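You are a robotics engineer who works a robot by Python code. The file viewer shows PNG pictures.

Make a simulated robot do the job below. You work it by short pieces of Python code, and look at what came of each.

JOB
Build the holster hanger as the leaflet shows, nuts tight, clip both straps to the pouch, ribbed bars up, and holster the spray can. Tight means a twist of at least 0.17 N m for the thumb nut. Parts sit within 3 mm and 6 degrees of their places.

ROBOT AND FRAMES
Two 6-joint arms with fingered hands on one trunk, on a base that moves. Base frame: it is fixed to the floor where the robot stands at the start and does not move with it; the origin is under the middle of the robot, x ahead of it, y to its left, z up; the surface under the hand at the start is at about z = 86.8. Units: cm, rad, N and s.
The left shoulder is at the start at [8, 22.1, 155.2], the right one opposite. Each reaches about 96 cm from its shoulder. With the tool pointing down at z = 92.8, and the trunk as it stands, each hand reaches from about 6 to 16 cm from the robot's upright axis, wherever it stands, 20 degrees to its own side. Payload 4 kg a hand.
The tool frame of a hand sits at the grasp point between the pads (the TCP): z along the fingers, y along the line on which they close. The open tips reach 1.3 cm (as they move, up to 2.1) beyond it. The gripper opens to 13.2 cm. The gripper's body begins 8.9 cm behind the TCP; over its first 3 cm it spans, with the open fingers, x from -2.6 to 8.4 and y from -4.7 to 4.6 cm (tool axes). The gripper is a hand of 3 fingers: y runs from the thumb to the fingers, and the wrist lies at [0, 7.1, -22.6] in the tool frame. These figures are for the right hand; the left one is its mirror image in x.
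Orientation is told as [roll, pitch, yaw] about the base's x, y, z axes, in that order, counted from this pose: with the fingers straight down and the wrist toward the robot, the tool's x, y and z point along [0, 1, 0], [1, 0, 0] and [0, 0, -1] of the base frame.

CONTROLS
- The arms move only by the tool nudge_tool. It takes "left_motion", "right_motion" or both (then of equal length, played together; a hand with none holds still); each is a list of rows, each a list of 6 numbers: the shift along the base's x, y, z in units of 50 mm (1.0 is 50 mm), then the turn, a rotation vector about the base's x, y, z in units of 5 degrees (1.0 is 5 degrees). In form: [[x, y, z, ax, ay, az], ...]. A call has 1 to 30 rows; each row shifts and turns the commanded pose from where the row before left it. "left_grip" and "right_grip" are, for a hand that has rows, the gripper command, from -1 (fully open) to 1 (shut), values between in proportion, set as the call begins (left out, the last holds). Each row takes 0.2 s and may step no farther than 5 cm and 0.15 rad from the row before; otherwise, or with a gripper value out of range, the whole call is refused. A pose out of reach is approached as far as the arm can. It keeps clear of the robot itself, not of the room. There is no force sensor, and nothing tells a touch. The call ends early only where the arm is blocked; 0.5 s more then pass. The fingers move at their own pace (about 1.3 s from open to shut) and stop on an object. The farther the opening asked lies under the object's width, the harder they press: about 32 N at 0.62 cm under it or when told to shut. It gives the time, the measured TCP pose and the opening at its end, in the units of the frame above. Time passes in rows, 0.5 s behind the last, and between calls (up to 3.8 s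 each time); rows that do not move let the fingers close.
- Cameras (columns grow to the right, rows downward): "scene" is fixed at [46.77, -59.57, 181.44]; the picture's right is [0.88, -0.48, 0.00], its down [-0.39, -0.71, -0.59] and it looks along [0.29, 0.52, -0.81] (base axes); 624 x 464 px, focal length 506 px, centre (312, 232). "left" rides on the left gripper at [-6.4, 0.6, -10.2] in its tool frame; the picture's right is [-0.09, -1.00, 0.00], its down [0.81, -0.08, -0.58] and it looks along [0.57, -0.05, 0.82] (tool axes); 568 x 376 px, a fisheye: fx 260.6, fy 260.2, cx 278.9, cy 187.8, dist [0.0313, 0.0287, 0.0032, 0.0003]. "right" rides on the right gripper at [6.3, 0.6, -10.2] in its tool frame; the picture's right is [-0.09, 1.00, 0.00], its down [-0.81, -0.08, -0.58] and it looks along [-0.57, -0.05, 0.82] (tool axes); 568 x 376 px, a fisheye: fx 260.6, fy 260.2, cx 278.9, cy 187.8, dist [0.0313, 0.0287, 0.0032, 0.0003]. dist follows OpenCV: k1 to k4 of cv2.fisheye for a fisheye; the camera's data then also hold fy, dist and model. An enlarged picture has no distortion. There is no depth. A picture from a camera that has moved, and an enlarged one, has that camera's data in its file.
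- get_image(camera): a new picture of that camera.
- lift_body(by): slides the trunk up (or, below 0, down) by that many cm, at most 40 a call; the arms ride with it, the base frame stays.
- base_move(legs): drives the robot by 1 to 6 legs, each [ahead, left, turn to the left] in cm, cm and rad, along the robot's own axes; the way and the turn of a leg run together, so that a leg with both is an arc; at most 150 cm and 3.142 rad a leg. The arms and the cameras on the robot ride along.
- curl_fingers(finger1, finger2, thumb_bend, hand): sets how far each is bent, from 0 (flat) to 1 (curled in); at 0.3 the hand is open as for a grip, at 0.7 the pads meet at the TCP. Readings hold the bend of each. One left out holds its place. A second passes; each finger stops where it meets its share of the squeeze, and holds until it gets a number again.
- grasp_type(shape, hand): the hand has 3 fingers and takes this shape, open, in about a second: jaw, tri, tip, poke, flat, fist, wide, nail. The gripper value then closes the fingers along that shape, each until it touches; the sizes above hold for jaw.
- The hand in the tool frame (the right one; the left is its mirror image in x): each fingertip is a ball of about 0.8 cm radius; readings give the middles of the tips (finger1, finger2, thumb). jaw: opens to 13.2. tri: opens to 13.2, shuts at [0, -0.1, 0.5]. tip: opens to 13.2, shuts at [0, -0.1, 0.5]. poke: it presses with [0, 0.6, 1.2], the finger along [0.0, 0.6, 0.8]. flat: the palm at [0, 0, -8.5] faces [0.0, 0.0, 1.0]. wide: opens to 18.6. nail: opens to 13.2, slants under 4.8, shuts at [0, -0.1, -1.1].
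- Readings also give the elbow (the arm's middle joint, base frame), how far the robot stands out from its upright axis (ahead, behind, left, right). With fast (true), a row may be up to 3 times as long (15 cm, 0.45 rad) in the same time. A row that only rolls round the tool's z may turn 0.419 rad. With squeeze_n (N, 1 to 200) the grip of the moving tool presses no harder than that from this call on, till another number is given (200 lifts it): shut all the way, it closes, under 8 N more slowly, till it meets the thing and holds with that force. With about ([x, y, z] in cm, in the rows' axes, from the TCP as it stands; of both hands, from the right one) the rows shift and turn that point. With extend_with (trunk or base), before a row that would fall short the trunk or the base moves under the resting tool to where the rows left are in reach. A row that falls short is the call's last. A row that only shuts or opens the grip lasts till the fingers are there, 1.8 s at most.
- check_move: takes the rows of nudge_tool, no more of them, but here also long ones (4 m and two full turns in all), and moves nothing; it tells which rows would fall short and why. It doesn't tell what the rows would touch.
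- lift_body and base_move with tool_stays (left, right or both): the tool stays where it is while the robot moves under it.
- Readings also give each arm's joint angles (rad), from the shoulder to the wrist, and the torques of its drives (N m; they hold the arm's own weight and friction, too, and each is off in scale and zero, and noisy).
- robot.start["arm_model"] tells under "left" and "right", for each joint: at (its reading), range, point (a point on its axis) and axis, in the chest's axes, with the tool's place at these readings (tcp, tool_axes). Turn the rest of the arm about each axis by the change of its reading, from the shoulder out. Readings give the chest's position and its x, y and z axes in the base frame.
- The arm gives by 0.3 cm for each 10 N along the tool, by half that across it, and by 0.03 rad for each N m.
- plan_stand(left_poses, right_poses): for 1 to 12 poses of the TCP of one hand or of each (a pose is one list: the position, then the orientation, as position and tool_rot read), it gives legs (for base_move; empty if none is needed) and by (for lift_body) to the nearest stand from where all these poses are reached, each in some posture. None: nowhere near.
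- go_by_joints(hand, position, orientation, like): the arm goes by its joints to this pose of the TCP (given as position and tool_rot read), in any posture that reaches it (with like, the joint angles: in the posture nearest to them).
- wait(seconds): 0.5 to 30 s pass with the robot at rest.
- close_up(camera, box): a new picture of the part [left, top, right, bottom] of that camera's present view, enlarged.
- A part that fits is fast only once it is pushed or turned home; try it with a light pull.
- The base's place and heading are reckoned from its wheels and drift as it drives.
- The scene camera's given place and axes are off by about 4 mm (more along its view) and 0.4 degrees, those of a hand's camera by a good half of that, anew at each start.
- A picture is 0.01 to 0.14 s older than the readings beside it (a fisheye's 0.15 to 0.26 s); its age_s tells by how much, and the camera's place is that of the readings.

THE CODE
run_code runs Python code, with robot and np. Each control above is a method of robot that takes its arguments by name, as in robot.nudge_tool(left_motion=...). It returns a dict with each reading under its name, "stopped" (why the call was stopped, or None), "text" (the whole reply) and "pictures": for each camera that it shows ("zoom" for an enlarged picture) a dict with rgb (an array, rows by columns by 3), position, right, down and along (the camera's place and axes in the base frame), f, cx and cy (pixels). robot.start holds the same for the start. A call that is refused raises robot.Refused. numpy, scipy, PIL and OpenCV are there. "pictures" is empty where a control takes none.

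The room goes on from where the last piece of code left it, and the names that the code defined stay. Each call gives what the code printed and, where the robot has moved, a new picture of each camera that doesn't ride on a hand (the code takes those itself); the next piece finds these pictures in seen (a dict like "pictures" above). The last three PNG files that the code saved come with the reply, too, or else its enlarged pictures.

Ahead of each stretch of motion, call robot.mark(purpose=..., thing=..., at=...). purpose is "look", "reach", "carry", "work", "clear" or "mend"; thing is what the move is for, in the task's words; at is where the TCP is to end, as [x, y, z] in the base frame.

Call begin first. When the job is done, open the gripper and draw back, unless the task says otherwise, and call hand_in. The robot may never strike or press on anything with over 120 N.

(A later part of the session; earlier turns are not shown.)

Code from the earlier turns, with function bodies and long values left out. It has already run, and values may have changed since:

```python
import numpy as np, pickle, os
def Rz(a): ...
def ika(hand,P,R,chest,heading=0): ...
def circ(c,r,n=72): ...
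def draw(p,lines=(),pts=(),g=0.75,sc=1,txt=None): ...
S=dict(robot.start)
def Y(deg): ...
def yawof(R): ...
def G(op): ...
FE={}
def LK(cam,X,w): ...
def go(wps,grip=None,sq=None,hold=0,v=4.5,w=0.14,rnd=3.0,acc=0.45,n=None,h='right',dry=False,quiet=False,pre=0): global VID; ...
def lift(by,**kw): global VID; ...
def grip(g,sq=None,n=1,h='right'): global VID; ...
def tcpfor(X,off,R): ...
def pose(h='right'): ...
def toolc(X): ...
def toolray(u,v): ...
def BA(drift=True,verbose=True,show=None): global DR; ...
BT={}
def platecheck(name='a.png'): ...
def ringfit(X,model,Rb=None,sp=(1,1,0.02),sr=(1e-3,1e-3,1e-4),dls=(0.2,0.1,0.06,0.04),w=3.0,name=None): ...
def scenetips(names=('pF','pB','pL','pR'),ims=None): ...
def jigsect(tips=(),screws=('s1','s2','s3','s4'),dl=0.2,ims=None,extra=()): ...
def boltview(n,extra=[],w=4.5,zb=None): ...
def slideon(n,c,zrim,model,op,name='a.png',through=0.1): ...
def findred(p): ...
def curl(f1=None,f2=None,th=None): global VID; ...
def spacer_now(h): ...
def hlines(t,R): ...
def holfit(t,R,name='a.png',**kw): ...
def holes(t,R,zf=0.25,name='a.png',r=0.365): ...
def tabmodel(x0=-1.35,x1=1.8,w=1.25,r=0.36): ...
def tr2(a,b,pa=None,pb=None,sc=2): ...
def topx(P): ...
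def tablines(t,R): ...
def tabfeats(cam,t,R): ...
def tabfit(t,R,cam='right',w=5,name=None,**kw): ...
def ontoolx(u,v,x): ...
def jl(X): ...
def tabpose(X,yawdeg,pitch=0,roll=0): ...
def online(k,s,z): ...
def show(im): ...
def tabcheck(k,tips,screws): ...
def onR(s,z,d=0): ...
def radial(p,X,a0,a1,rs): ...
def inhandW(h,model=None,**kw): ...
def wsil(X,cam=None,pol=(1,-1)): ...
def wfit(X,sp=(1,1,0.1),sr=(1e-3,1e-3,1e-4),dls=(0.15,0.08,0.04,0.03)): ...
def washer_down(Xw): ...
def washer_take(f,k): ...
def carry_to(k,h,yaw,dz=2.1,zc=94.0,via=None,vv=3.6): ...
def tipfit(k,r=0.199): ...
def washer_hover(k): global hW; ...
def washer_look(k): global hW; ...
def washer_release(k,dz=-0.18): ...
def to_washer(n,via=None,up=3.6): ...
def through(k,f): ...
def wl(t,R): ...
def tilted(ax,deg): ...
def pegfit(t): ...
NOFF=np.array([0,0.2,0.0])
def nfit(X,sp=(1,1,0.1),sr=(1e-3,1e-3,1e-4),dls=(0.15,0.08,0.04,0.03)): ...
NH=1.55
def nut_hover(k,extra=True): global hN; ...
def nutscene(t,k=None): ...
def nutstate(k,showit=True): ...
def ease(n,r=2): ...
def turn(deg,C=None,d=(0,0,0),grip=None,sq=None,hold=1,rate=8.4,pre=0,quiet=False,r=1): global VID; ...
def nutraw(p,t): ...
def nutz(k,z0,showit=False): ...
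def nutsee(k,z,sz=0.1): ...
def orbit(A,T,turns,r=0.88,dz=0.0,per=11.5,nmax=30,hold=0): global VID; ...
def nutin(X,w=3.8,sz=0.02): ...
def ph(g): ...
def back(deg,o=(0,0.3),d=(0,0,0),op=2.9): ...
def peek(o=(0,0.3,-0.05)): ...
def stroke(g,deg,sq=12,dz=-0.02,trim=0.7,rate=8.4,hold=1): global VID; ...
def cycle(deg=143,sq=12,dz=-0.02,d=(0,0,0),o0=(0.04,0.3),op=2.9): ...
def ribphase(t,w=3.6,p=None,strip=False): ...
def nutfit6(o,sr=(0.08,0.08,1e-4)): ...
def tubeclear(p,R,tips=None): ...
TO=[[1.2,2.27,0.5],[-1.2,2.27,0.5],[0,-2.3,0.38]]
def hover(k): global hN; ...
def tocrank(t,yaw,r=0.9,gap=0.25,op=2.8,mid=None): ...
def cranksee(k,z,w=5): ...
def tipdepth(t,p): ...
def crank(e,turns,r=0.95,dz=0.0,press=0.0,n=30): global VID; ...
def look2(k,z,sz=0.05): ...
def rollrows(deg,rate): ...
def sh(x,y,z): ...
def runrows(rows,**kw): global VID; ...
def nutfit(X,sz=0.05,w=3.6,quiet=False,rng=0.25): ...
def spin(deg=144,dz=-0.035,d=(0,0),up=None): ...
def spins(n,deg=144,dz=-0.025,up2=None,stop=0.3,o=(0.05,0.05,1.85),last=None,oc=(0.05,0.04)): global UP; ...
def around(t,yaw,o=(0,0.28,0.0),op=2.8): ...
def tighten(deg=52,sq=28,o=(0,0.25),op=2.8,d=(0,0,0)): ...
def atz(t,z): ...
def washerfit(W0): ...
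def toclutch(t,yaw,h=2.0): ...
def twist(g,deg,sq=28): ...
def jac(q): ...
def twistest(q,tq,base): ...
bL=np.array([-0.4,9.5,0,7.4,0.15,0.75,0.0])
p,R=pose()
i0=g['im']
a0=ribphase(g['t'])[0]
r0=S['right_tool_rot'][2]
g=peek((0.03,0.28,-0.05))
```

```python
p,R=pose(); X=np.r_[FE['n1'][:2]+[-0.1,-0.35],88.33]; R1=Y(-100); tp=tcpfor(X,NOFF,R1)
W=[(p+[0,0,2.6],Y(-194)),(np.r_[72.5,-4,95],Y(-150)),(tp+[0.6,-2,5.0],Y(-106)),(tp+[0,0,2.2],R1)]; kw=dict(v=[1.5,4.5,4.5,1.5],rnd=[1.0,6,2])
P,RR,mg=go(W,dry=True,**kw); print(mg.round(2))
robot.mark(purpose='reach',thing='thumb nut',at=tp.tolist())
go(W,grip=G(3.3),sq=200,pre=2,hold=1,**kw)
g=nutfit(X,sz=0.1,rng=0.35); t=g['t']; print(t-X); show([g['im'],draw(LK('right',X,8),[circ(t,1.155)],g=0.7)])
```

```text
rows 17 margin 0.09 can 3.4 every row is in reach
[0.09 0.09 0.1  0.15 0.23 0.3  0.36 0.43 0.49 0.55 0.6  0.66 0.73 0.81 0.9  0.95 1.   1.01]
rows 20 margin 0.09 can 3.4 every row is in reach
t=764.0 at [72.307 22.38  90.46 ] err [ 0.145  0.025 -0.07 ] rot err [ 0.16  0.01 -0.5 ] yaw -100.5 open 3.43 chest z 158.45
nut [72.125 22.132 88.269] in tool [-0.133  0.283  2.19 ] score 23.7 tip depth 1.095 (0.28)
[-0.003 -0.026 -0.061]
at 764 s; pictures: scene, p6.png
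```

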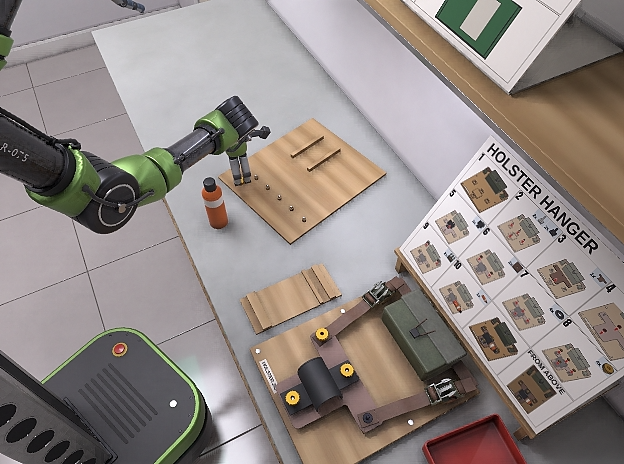

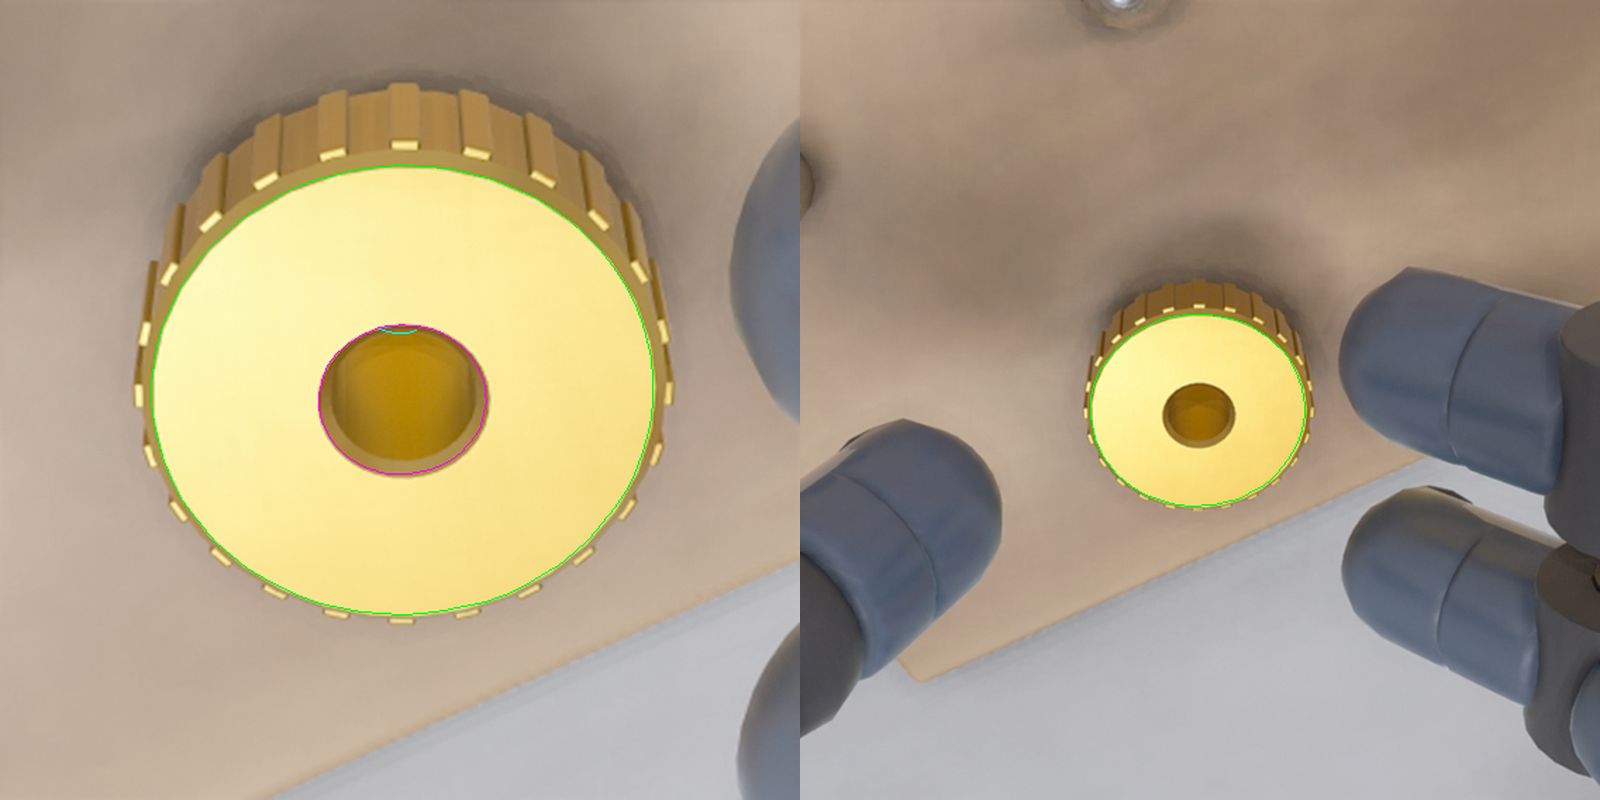

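```python
t=atz(g['t'],88.3); tp=tcpfor(t,[0,0.25,0.0],R1); p,R=pose()
go([(np.r_[tp[:2],p[2]-0.7],R1),(tp,R1)],v=[0.6,0.7],rnd=0.3,hold=1)
g=nutfit(pose()[0]+pose()[1]@[0,0.25,0],sz=0.06); o=toolc(g['t'])
if abs(o[0])<0.16 and abs(o[1]-0.25)<0.2 and abs(o[2])<0.2:
    grip(1,sq=10,n=2); f=nutfit6((0,0.25,0)); show(f['im'])
else: show(g['im'])
for cz in(155,154,153,152):
    s=''
    for y in list(range(-215,-200,5))+list(range(-80,61,20))+list(range(115,140,5)):
        o_=ika('right',BT['pR']+[0,0,0.85],Y(y),np.array([14.65,10.95,cz]),0.344); s+=' %d:%s'%(y,'%.2f'%o_[0][1] if o_ else '--')
    print(cz,s)
print('tube',min(tubeclear(tcpfor(BT['pR']+[0,0,0.7],[0,0.3,0],Y(y)),Y(y),TO) for y in range(-210,140,10)))
```

```text
rows 6 margin 0.91 can 3.2 every row is in reach
t=766.4 at [72.014 22.368 88.39 ] err [-0.17  -0.007  0.09 ] rot err [ 0.03  0.11 -0.04] yaw -100.0 open 3.43 chest z 158.45
nut [72.013 22.167 88.354] in tool [0.035 0.198 0.036] score 18.1 tip depth 0.980 (0.32)
t=768.0 [72.05  22.393 88.379] rpy [  -0.06   -0.06 -100.04] open 1.71 tips [[1.25, 1.64, 0.46], [-1.19, 1.6, 0.53], [0.06, -1.72, 0.36]] bend [0.65, 0.65, 0.64] chest [14.63, 11.16, 158.45]
nut [71.968 22.256 88.361] in tool [-0.056  0.149  0.018] score 12.9 tip depth 0.995 (0.30)
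 [71.989 22.237 88.384] tilt [ 2.5 -0.1] yaw -0.0 sd [0.024 0.008 0.039] [0.9 1.  0. ] res 0.005 n 100
in tool [-0.032  0.165 -0.005] axis in tool [ 0.004  0.043 -0.999]
155  -215:0.04 -210:0.18 -205:0.31 -80:0.18 -60:-- -40:-- -20:0.17 0:0.18 20:0.26 40:0.40 60:0.58 115:0.47 120:0.35 125:0.22 130:0.09 135:-0.05
154  -215:0.04 -210:0.17 -205:0.29 -80:0.13 -60:0.10 -40:0.10 -20:0.10 0:0.14 20:0.23 40:0.37 60:0.55 115:0.45 120:0.34 125:0.21 130:0.08 135:-0.05
153  -215:0.03 -210:0.16 -205:0.28 -80:0.08 -60:0.04 -40:0.03 -20:0.04 0:0.09 20:0.19 40:0.34 60:0.53 115:0.44 120:0.32 125:0.20 130:0.08 135:-0.05
152  -215:0.03 -210:0.15 -205:0.27 -80:0.04 -60:-0.01 -40:-0.02 -20:-0.00 0:0.06 20:0.16 40:0.32 60:0.50 115:0.43 120:0.31 125:0.19 130:0.07 135:-0.06
tube 0.3487084728435128
at 768 s; pictures: scene, p7.png
```

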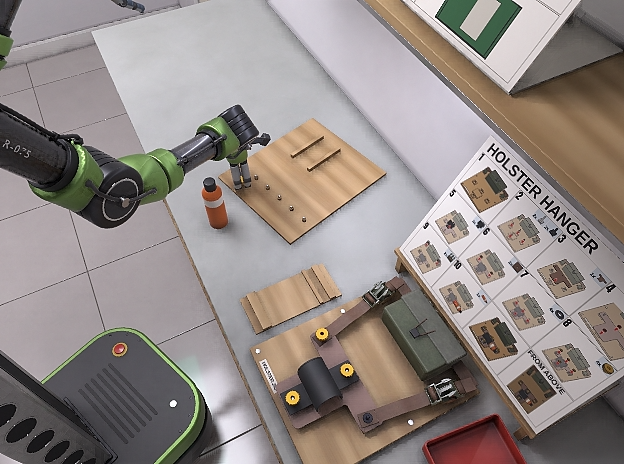

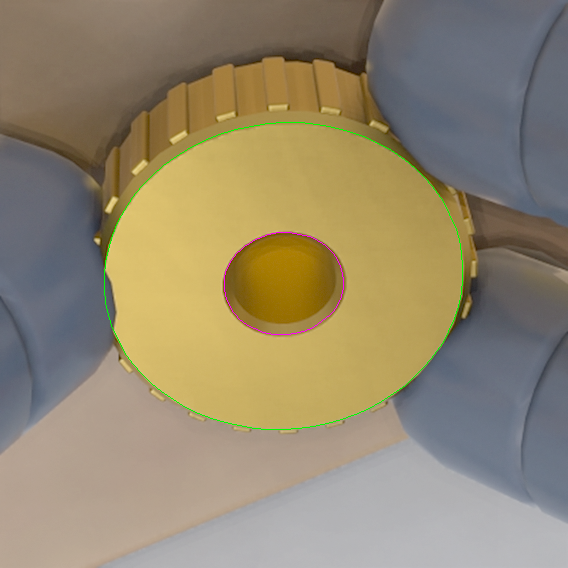

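```python
hN=np.array([-0.04,0.16,-0.01]); p,R=pose(); R1=Y(-88); tp=tcpfor(BT['pR']+[0,0,0.7+NH],hN+[0,-0.05,0],R1); DL=5.2
W=[(p+[0.3,0,3.0],R),(np.r_[73.5,-4,96],Y(-112)),(np.r_[70.5,-30,97.3],Y(-104)),(tp+[0,0,DL],R1)]; kw=dict(v=[1.2,4.5,4.5,3.5],rnd=[1.5,8,5])
P,RR,mg=go(W,dry=True,**kw); print(mg.round(2))
if mg.min()>0.0:
    robot.mark(purpose='carry',thing='thumb nut',at=(tp-[0,0,1.25]).tolist()); go(W,**kw); lift(-DL); f,b=hover('pR')
```

```text
rows 20 margin 0.07 can 3.1 every row is in reach
[0.92 0.94 0.98 1.   0.94 0.88 0.81 0.75 0.7  0.64 0.57 0.48 0.41 0.33 0.27 0.22 0.17 0.12 0.08 0.07 0.07]
rows 20 margin 0.07 can 3.1 every row is in reach
t=773.5 at [ 67.984 -41.653  97.463] err [ 0.157  0.041 -0.038] rot err [ 0.19  0.1  -0.22] yaw -88.2 open 1.75 chest z 158.56
t=774.8 [ 67.927 -41.681  92.297] rpy [ -0.06   0.23 -88.18] open 1.65 tips [[1.23, 1.48, 0.48], [-1.21, 1.51, 0.47], [0.04, -1.73, 0.33]] bend [0.66, 0.66, 0.65] chest [14.79, 10.81, 153.18]
   s1 [ 0.035 -0.03 ] res 0.011
   s3 [ 0.006 -0.013] res 0.007
   s4 [0.034 0.016] res 0.008
jigsect [-0.007  0.039  0.063] [-0.    0.02 -0.02] res [0.003 0.005]
nut [ 67.963 -41.733  92.439] in tool [ 0.039  0.092 -0.079] score 10.0 tip depth 0.970 (0.14)
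 [ 67.956 -41.737  92.443] tilt [1.1 0.7] yaw 0.0 sd [0.028 0.008 0.045] [1.2 0.9 0. ] res 0.004 n 100
in tool [ 0.033  0.096 -0.084] axis in tool [ 0.011  0.015 -1.   ]
bottom-tip [0.145 0.097 0.832] top-tip [0.165 0.068 2.382]
scene top-tip [0.24  0.041 2.382] 0.0161
at 775 s; pictures: scene, p8.png
```

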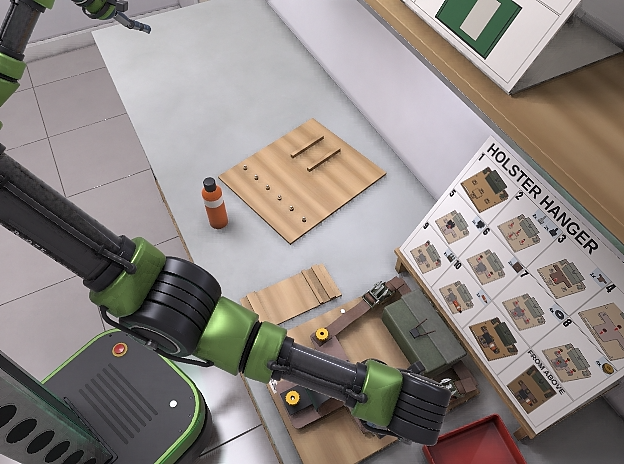

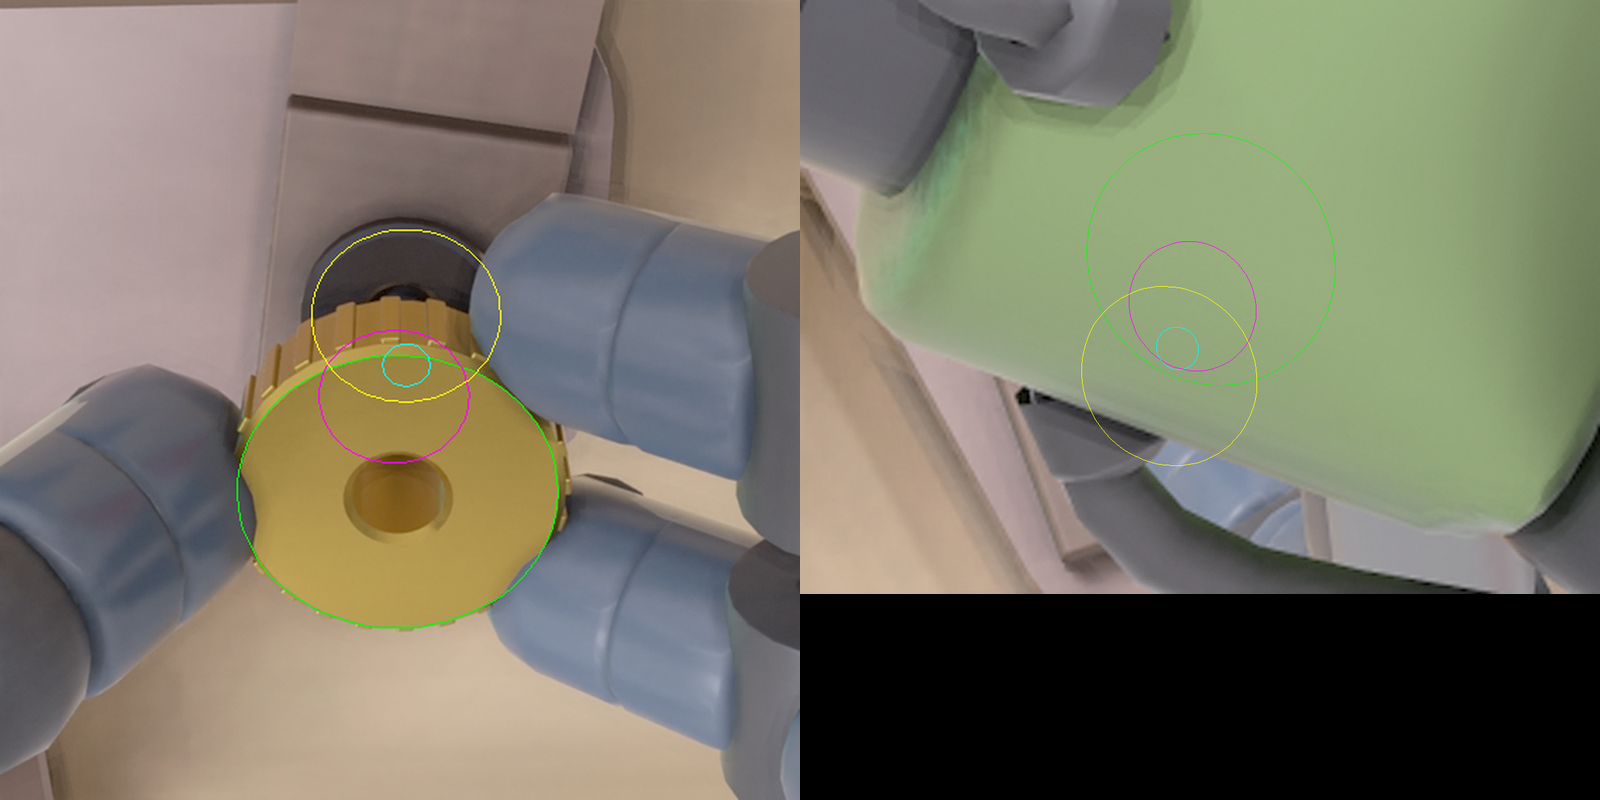

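```python
W0=np.r_[BT['pR'][:2],89.17]; wt0,iw=washerfit(W0); dW=BT['pR']-wt0
p,R=pose(); tq0=np.array(S['right_joint torques']); e=np.array([-0.11,-0.06,0])
go([(p+e+[0,0,-0.15],R),(p+e+[0,0,-0.72],R)],v=0.25,rnd=0.1,hold=1); print(np.array(S['right_joint torques'])-tq0)
f,b=hover('pR'); wt1,iw1=washerfit(wt0); print('bottom-bolt',b-(wt1+dW)); show([iw,iw1])
```

```text
washer [0.021 0.033 0.   ] 0.007617167926030987
rows 6 margin 0.06 can 38.1 every row is in reach
t=776.1 at [ 67.845 -41.715  91.617] err [ 0.034 -0.013 -0.023] rot err [-0.01  0.02  0.04] yaw -88.2 open 1.65 chest z 153.18
[-0.35  0.49 -0.77 -0.13  0.    0.08  0.08]
   s1 [-0.027 -0.005] res 0.009
   s3 [0.001 0.003] res 0.007
   s4 [ 0.013 -0.007] res 0.007
jigsect [-0.073  0.032  0.103] [-0.    0.04 -0.05] res [0.002 0.007]
nut [ 67.809 -41.773  91.784] in tool [ 0.034  0.091 -0.065] score 9.8 tip depth 0.970 (0.17)
 [ 67.812 -41.776  91.784] tilt [-0.1  0.4] yaw -0.0 sd [0.026 0.006 0.041] [1.1 1.  0. ] res 0.003 n 98
in tool [ 0.037  0.095 -0.066] axis in tool [ 0.005 -0.005 -1.   ]
bottom-tip [0.009 0.026 0.173] top-tip [0.021 0.029 1.723]
scene top-tip [-0.063  0.044  1.723] 0.0166
washer [ 0.004 -0.002  0.   ] 0.007611571451672593
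bottom-bolt [0.005 0.028 0.173]
at 776 s; pictures: scene, p9.png, p10.png
```

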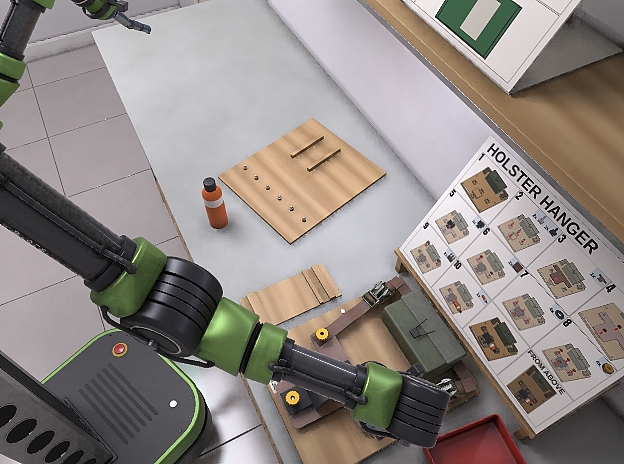

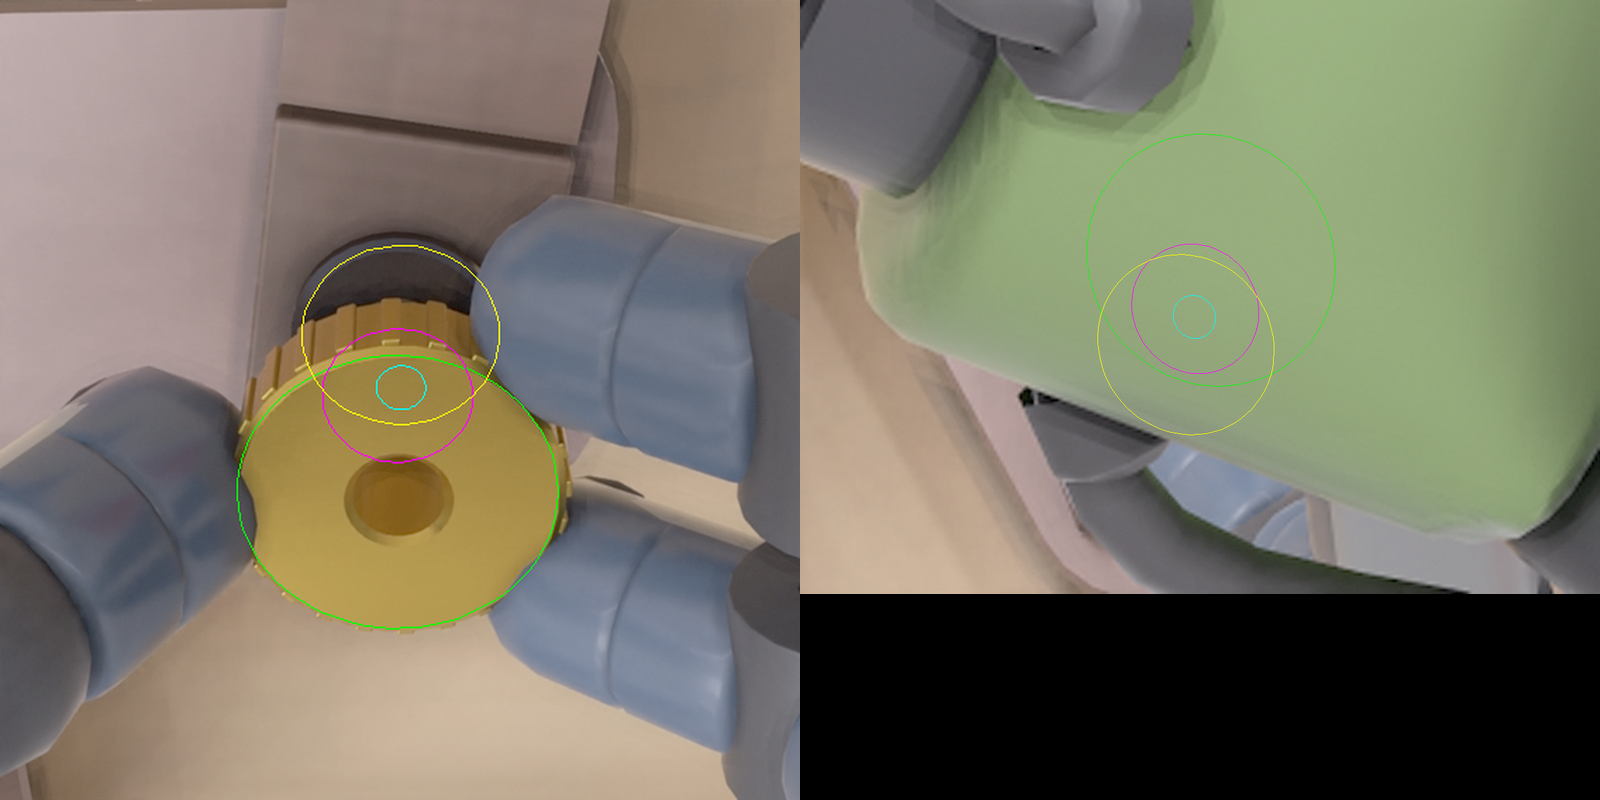

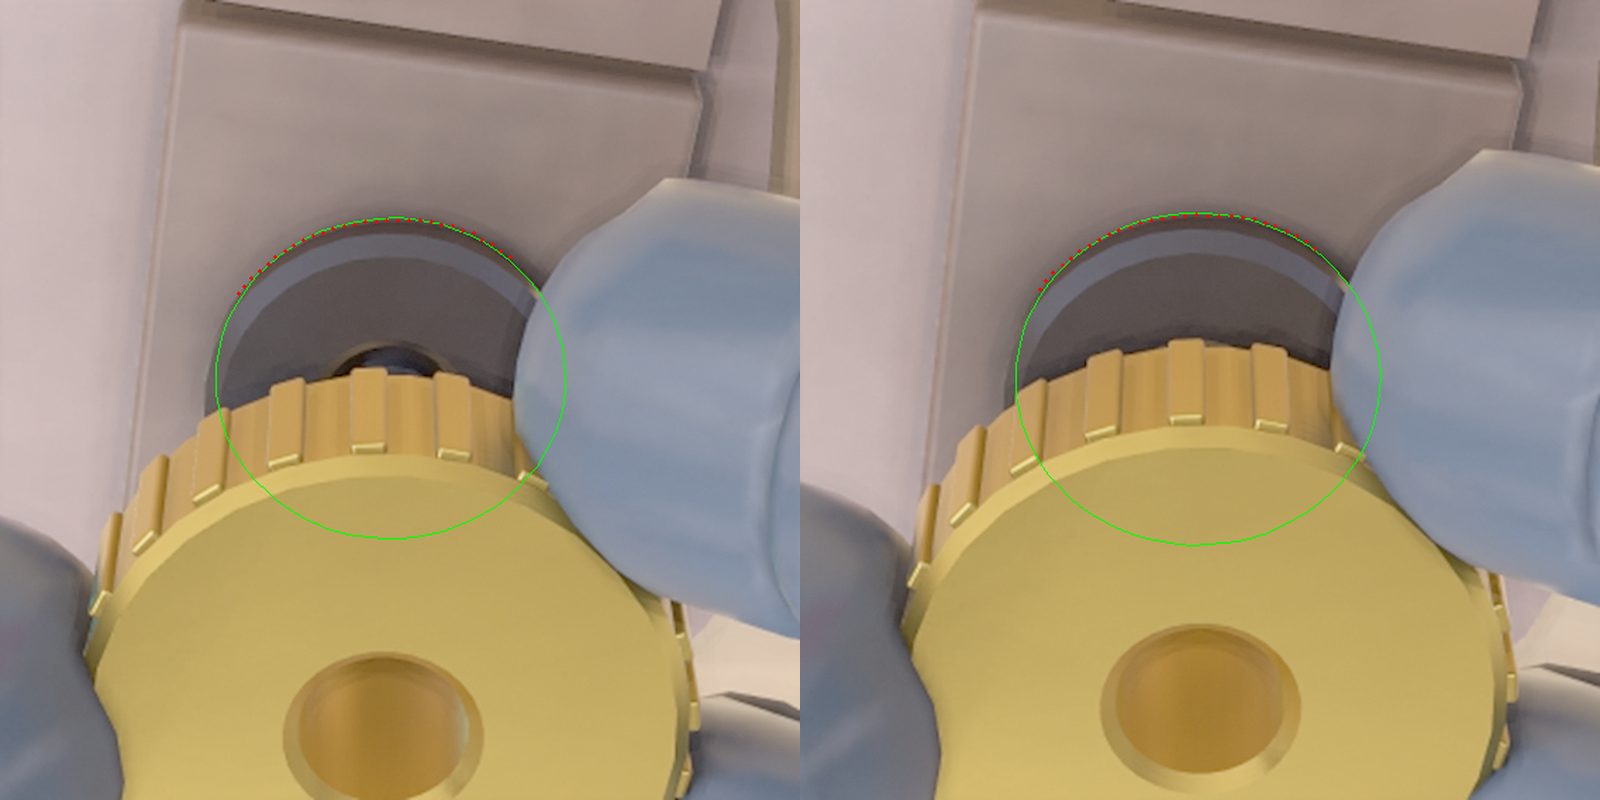

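```python
p,R=pose()
go([(p+[0.0,-0.02,-0.86],R)],v=0.22,hold=1); print(np.array(S['right_joint torques'])-tq0)
g=peek((0.03,0.1,-0.1)); print('top-tip',g['t']-BT['pR']); show(g['im'])
```

```text
rows 7 margin 0.08 can 38.3 every row is in reach
t=777.9 at [ 67.851 -41.723  90.91 ] err [ 0.079 -0.021  0.051] rot err [-0.14 -0.1   0.06] yaw -88.2 open 1.69 chest z 153.4
[-0.09 -1.98 -0.91 -0.4  -0.07  0.44  0.06]
nut [ 67.878 -41.794  91.081] in tool [ 0.025  0.071 -0.17 ] score 10.7 tip depth 0.950 (0.23)
rib 14.5 in hand 12.6 (q 0.57) tips [[1.24, 1.54, 0.37], [-1.12, 1.37, 0.43], [-0.04, -1.77, 0.4]]
top-tip [0.087 0.011 1.019]
at 778 s; pictures: scene, p11.png
```

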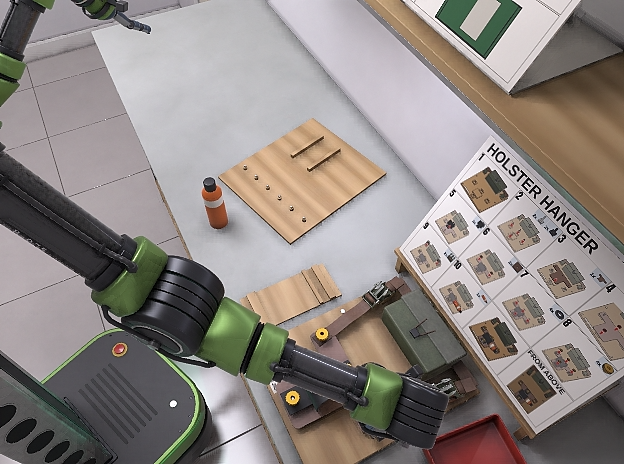

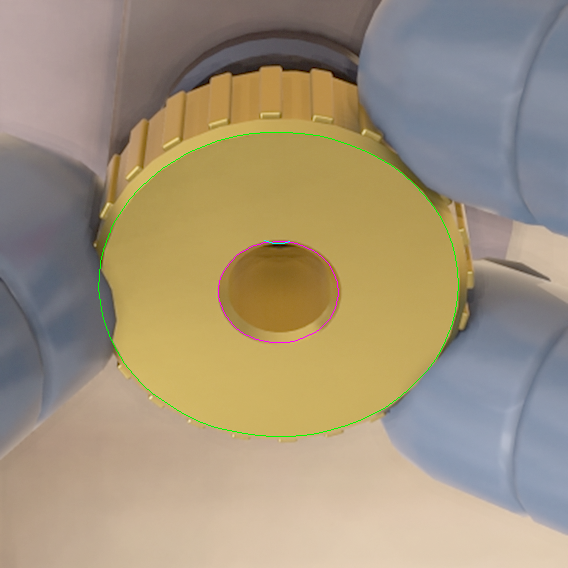

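```python
robot.mark(purpose='work',thing='thumb nut',at=(BT['pR']+[0,0,0.7]).tolist())
T32=[[1.2,2.42,0.5],[-1.2,2.42,0.5],[0,-2.45,0.38]]
print('tube',[round(min(tubeclear(BT['pR']+[0,0,z],Y(y),T32) for y in range(-210,140,5)),2) for z in(0.85,0.6)])
runrows([sh(0,0,-0.06),rollrows(-120,12)]); g=peek((0.03,0.1,-0.15)); i0=g['im']
e=np.r_[BT['pR'][:2]-pose()[0][:2]]; print(e)
runrows([sh(0,0,0.0),sh(0,0,0.14),rollrows(332,18),sh(0,0,0)],right_grip=G(3.2),squeeze_n=200); g=peek((0,0.05,-0.05)); show([i0,g['im']])
```

```text
tube [np.float64(0.41), np.float64(0.36)]
t=781.0 [ 67.863 -41.874  90.839] yaw 152.1 tq [-0.08, 10.01, -0.74, 6.42, 0.1, 0.0, 0.06] tips [[1.22, 1.5, 0.51], [-1.12, 1.37, 0.43], [-0.01, -1.66, 0.4]] chest 153.4
nut [ 67.752 -41.851  91.018] in tool [ 0.032  0.11  -0.179] score 20.3 tip depth 0.965 (0.28)
rib 2.5 in hand 0.4 (q 0.83) tips [[1.22, 1.5, 0.51], [-1.12, 1.37, 0.43], [-0.01, -1.66, 0.4]]
[-0.072  0.069]
t=786.9 [ 67.743 -41.799  90.842] yaw 124.0 tq [0.68, 12.98, -1.23, 7.74, -0.02, 0.75, -0.17] tips [[1.2, 2.41, 0.58], [-1.14, 2.43, 0.52], [0.06, -2.51, 0.42]] chest 153.4
nut [ 67.773 -41.935  91.128] in tool [ 0.053 -0.129 -0.286] score 17.2 tip depth 0.935 (0.29)
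rib 3.0 in hand 14.0 (q 0.77) tips [[1.2, 2.41, 0.58], [-1.14, 2.43, 0.52], [0.06, -2.51, 0.42]]
at 787 s; pictures: scene, p0.png
```

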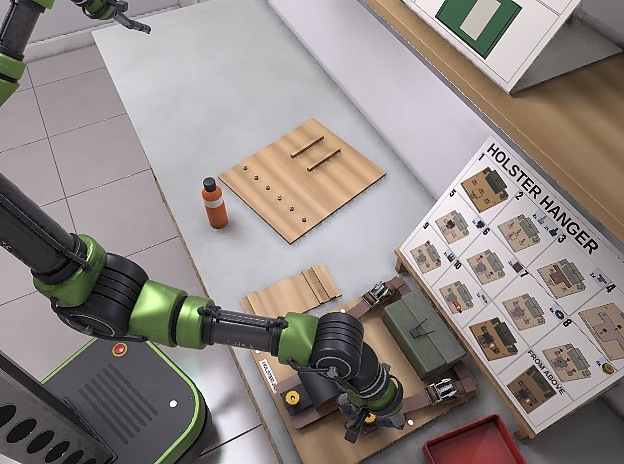

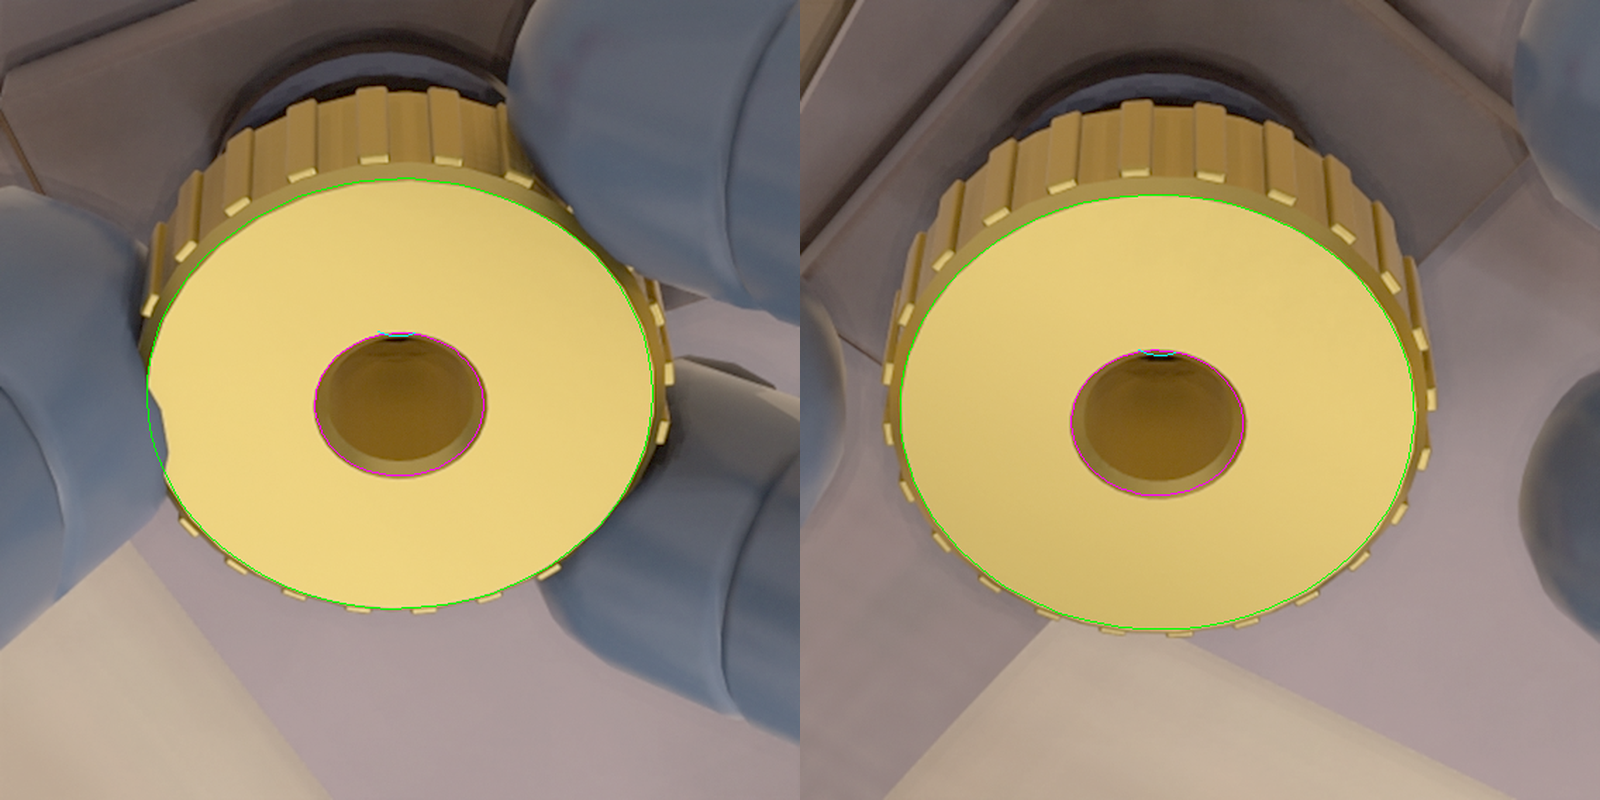

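```python
def longstroke(g,deg=332,sq=10,zo=-0.08):
    o=toolc(g['t']); e=pose()[1]@np.array([o[0],o[1]-0.06,0])*0.7; dz=np.clip(-(o[2]-zo)*0.7,-0.15,0.15)
    runrows([sh(e[0],e[1],dz),sh(0,0,0),sh(0,0,0),rollrows(-deg,13.5)],right_grip=1,squeeze_n=sq); return peek((0,0.12,-0.1))
def longback(deg=332,dz=-0.08):
    runrows([sh(0,0,0.0),sh(0,0,dz),rollrows(deg,19),sh(0,0,0)],right_grip=G(3.2),squeeze_n=200); return peek((0,0.0,-0.1))
g=longstroke(g); i0=g['im']; g=longback(); show([i0,g['im']])
```

```text
t=793.4 [ 67.775 -41.92   90.897] yaw 152.1 tq [0.15, 12.51, -0.02, 8.31, 0.02, 0.88, -0.07] tips [[1.16, 1.39, 0.55], [-1.19, 1.5, 0.41], [-0.02, -1.67, 0.35]] chest 153.41
nut [ 67.705 -41.868  91.033] in tool [-0.014  0.086 -0.136] score 19.5 tip depth 0.960 (0.19)
rib 10.5 in hand 8.4 (q 0.81) tips [[1.16, 1.39, 0.55], [-1.19, 1.5, 0.41], [-0.02, -1.67, 0.35]]
t=799.1 [ 67.766 -42.002  90.825] yaw 123.9 tq [1.47, 13.17, 0.02, 7.73, -0.13, 0.63, -0.24] tips [[1.19, 2.34, 0.5], [-1.17, 2.43, 0.48], [-0.06, -2.56, 0.38]] chest 153.41
nut [ 67.71  -41.998  90.969] in tool [ 0.045  0.035 -0.144] score 19.5 tip depth 0.845 (0.25)
rib 10.9 in hand 6.9 (q 0.79) tips [[1.19, 2.34, 0.5], [-1.17, 2.43, 0.48], [-0.06, -2.56, 0.38]]
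at 799 s; pictures: scene, p1.png
```

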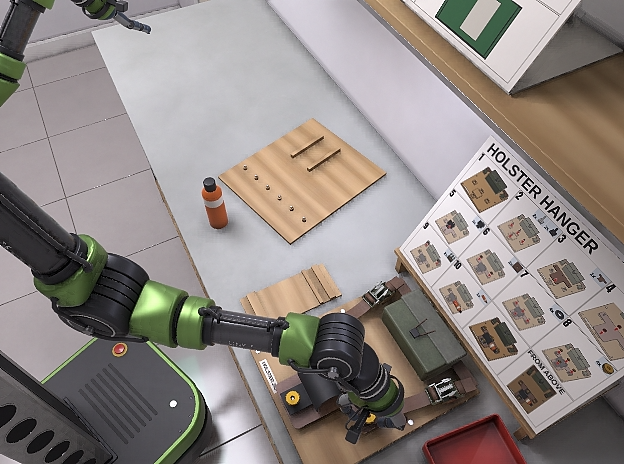

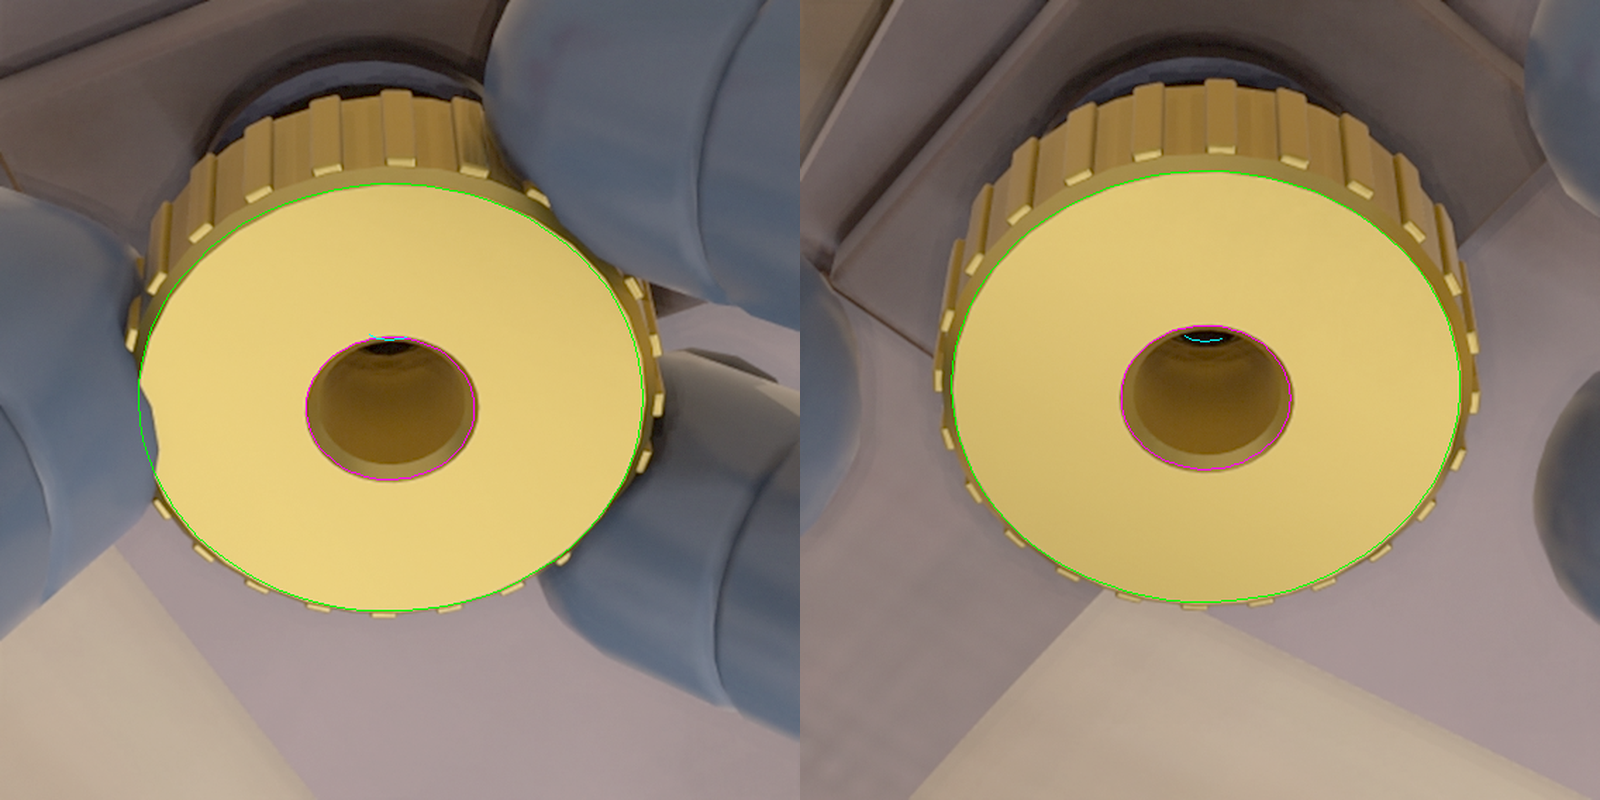

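```python
for i in range(2):
    g=longstroke(g); i0=g['im']; g=longback()
show([i0,g['im']])
def tabang(k,cam='right',a0=None,w=7):
    """the tab's angle from its two long top edges and its far end"""
    a0={'pL':8.5,'pR':-11.8}[k] if a0 is None else a0; t=np.r_[BT[k][:2],88.93]; R=Rz(np.radians(a0)); p=LK(cam,t+R@[0.4,0,0],w)
    return p,t,R
p_,t_,R_=tabang('pR'); show(draw(p_,tablines(t_,R_)[:1],g=0.55).resize((900,900)))
```

```text
t=806.4 [ 67.728 -41.997  90.946] yaw 152.0 tq [0.72, 13.09, 0.4, 7.43, -0.02, 0.9, -0.31] tips [[1.19, 1.51, 0.49], [-1.19, 1.38, 0.5], [-0.06, -1.66, 0.31]] chest 153.41
nut [ 67.616 -42.008  91.083] in tool [ 0.061  0.093 -0.137] score 17.7 tip depth 0.720 (0.33)
rib 1.3 in hand 14.3 (q 0.89) tips [[1.19, 1.51, 0.49], [-1.19, 1.38, 0.5], [-0.06, -1.66, 0.31]]
t=812.2 [ 67.736 -41.952  90.924] yaw 123.8 tq [0.47, 12.12, -0.3, 7.87, -0.1, 0.63, -0.25] tips [[1.14, 2.38, 0.48], [-1.2, 2.43, 0.54], [-0.05, -2.46, 0.49]] chest 153.41
nut [ 67.673 -41.917  90.98 ] in tool [ 0.033  0.064 -0.056] score 21.0 tip depth 0.740 (0.23)
rib 1.8 in hand 13.0 (q 0.78) tips [[1.14, 2.38, 0.48], [-1.2, 2.43, 0.54], [-0.05, -2.46, 0.49]]
t=819.6 [ 67.792 -41.94   90.738] yaw 151.7 tq [1.76, 13.63, -0.16, 7.09, -0.2, 0.2, -0.21] tips [[1.17, 1.37, 0.58], [-1.28, 1.54, 0.47], [0.0, -1.79, 0.37]] chest 153.41
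nut [ 67.688 -41.894  90.817] in tool [ 0.009  0.113 -0.079] score 18.7 tip depth 0.625 (0.36)
rib 7.2 in hand 5.5 (q 0.83) tips [[1.17, 1.37, 0.58], [-1.28, 1.54, 0.47], [0.0, -1.79, 0.37]]
t=825.3 [ 67.715 -41.936  90.701] yaw 123.8 tq [1.83, 12.16, -0.32, 7.48, -0.08, 0.76, -0.1] tips [[1.28, 2.35, 0.49], [-1.21, 2.47, 0.47], [0.02, -2.63, 0.41]] chest 153.41
nut [ 67.67  -41.915  90.803] in tool [ 0.026  0.042 -0.102] score 19.6 tip depth 0.655 (0.34)
rib 7.4 in hand 3.6 (q 0.70) tips [[1.28, 2.35, 0.49], [-1.21, 2.47, 0.47], [0.02, -2.63, 0.41]]
at 825 s; pictures: scene, p2.png, p3.png
```

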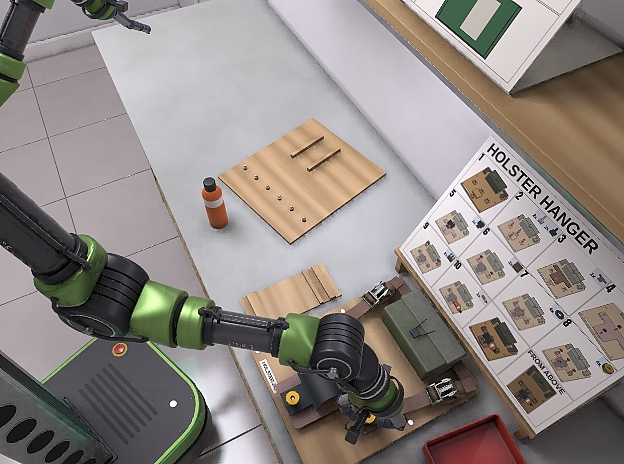

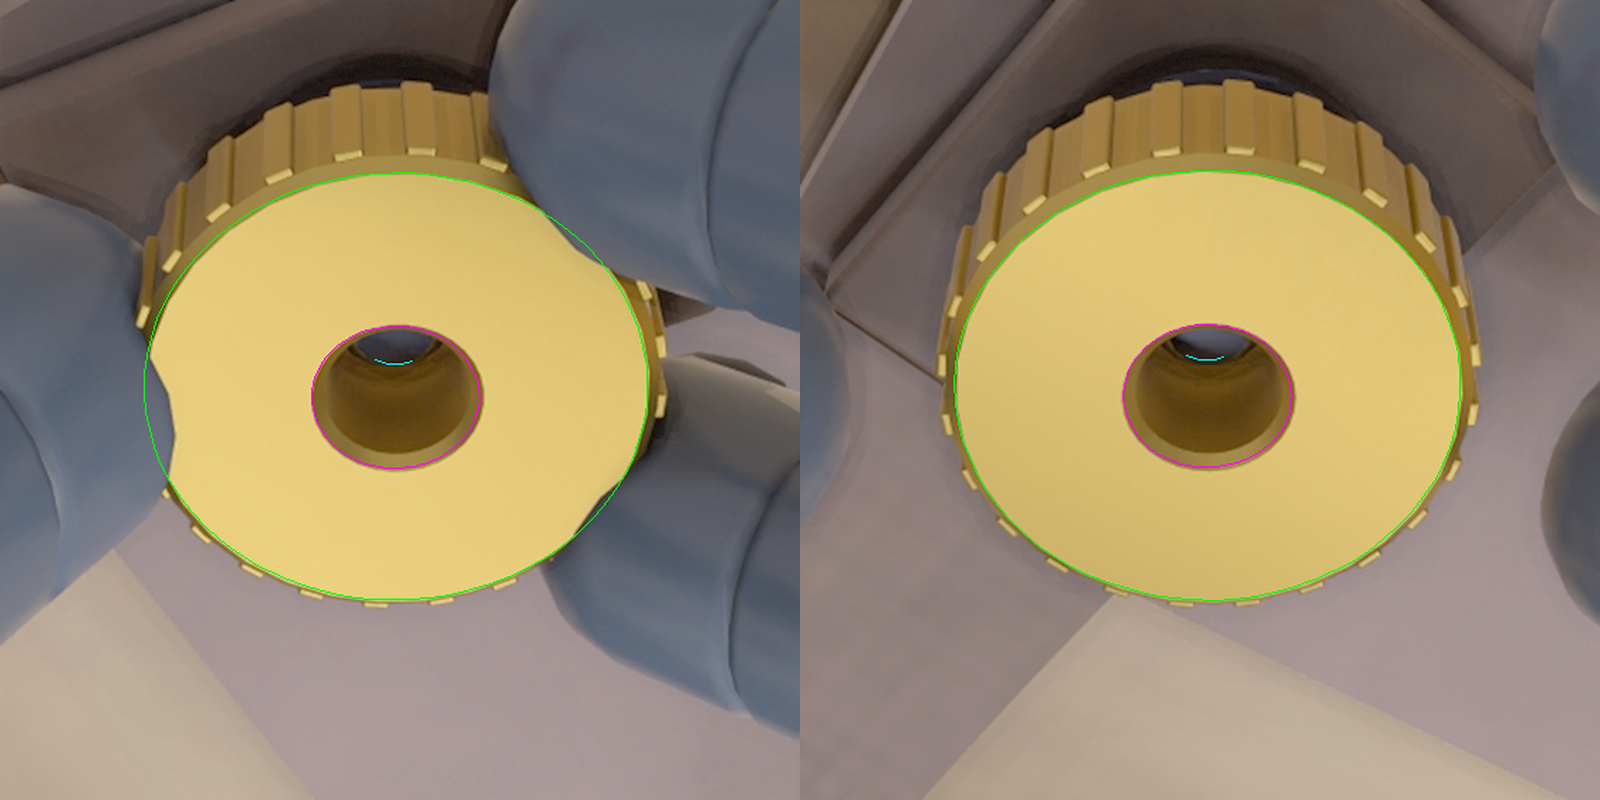

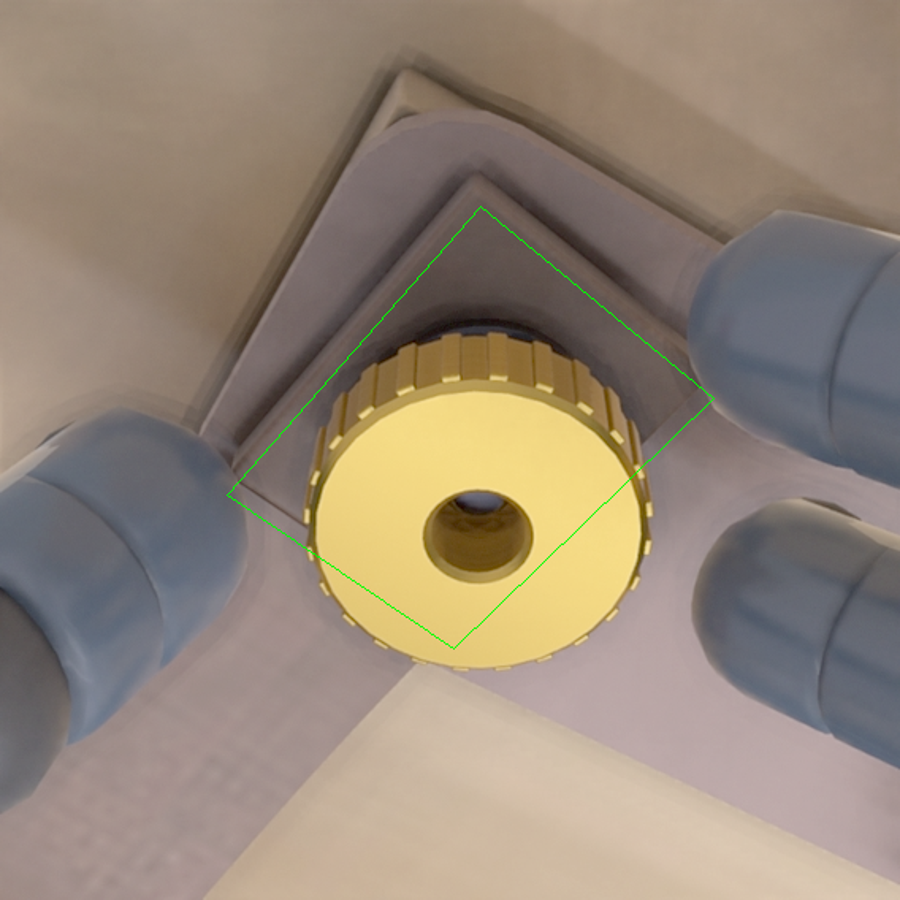

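```python
a0=ribphase(g['t'])[0]; y0=yawof(pose()[1]); g=longstroke(g,deg=230,sq=12); print('slip',((y0-yawof(pose()[1]))-(a0-ribphase(g['t'])[0])+7.5)%15-7.5); bR=np.array(S['right_joint torques'])
p_,t_,R_=tabang('pR'); show([g['im'],draw(p_,tablines(t_,R_)[:1],g=0.55)])
```

```text
t=831.0 [ 67.829 -41.797  90.727] yaw -106.0 tq [3.13, 17.37, -0.56, 6.42, -0.04, -0.83, 0.1] tips [[1.24, 1.44, 0.53], [-1.2, 1.49, 0.44], [0.01, -1.71, 0.38]] chest 153.19
nut [ 67.832 -41.888  90.781] in tool [ 0.027  0.087 -0.054] score 15.1 tip depth 0.565 (0.39)
rib 11.7 in hand 12.7 (q 0.65) tips [[1.24, 1.44, 0.53], [-1.2, 1.49, 0.44], [0.01, -1.71, 0.38]]
slip -5.841968303620462
at 831 s; pictures: scene, p4.png
```

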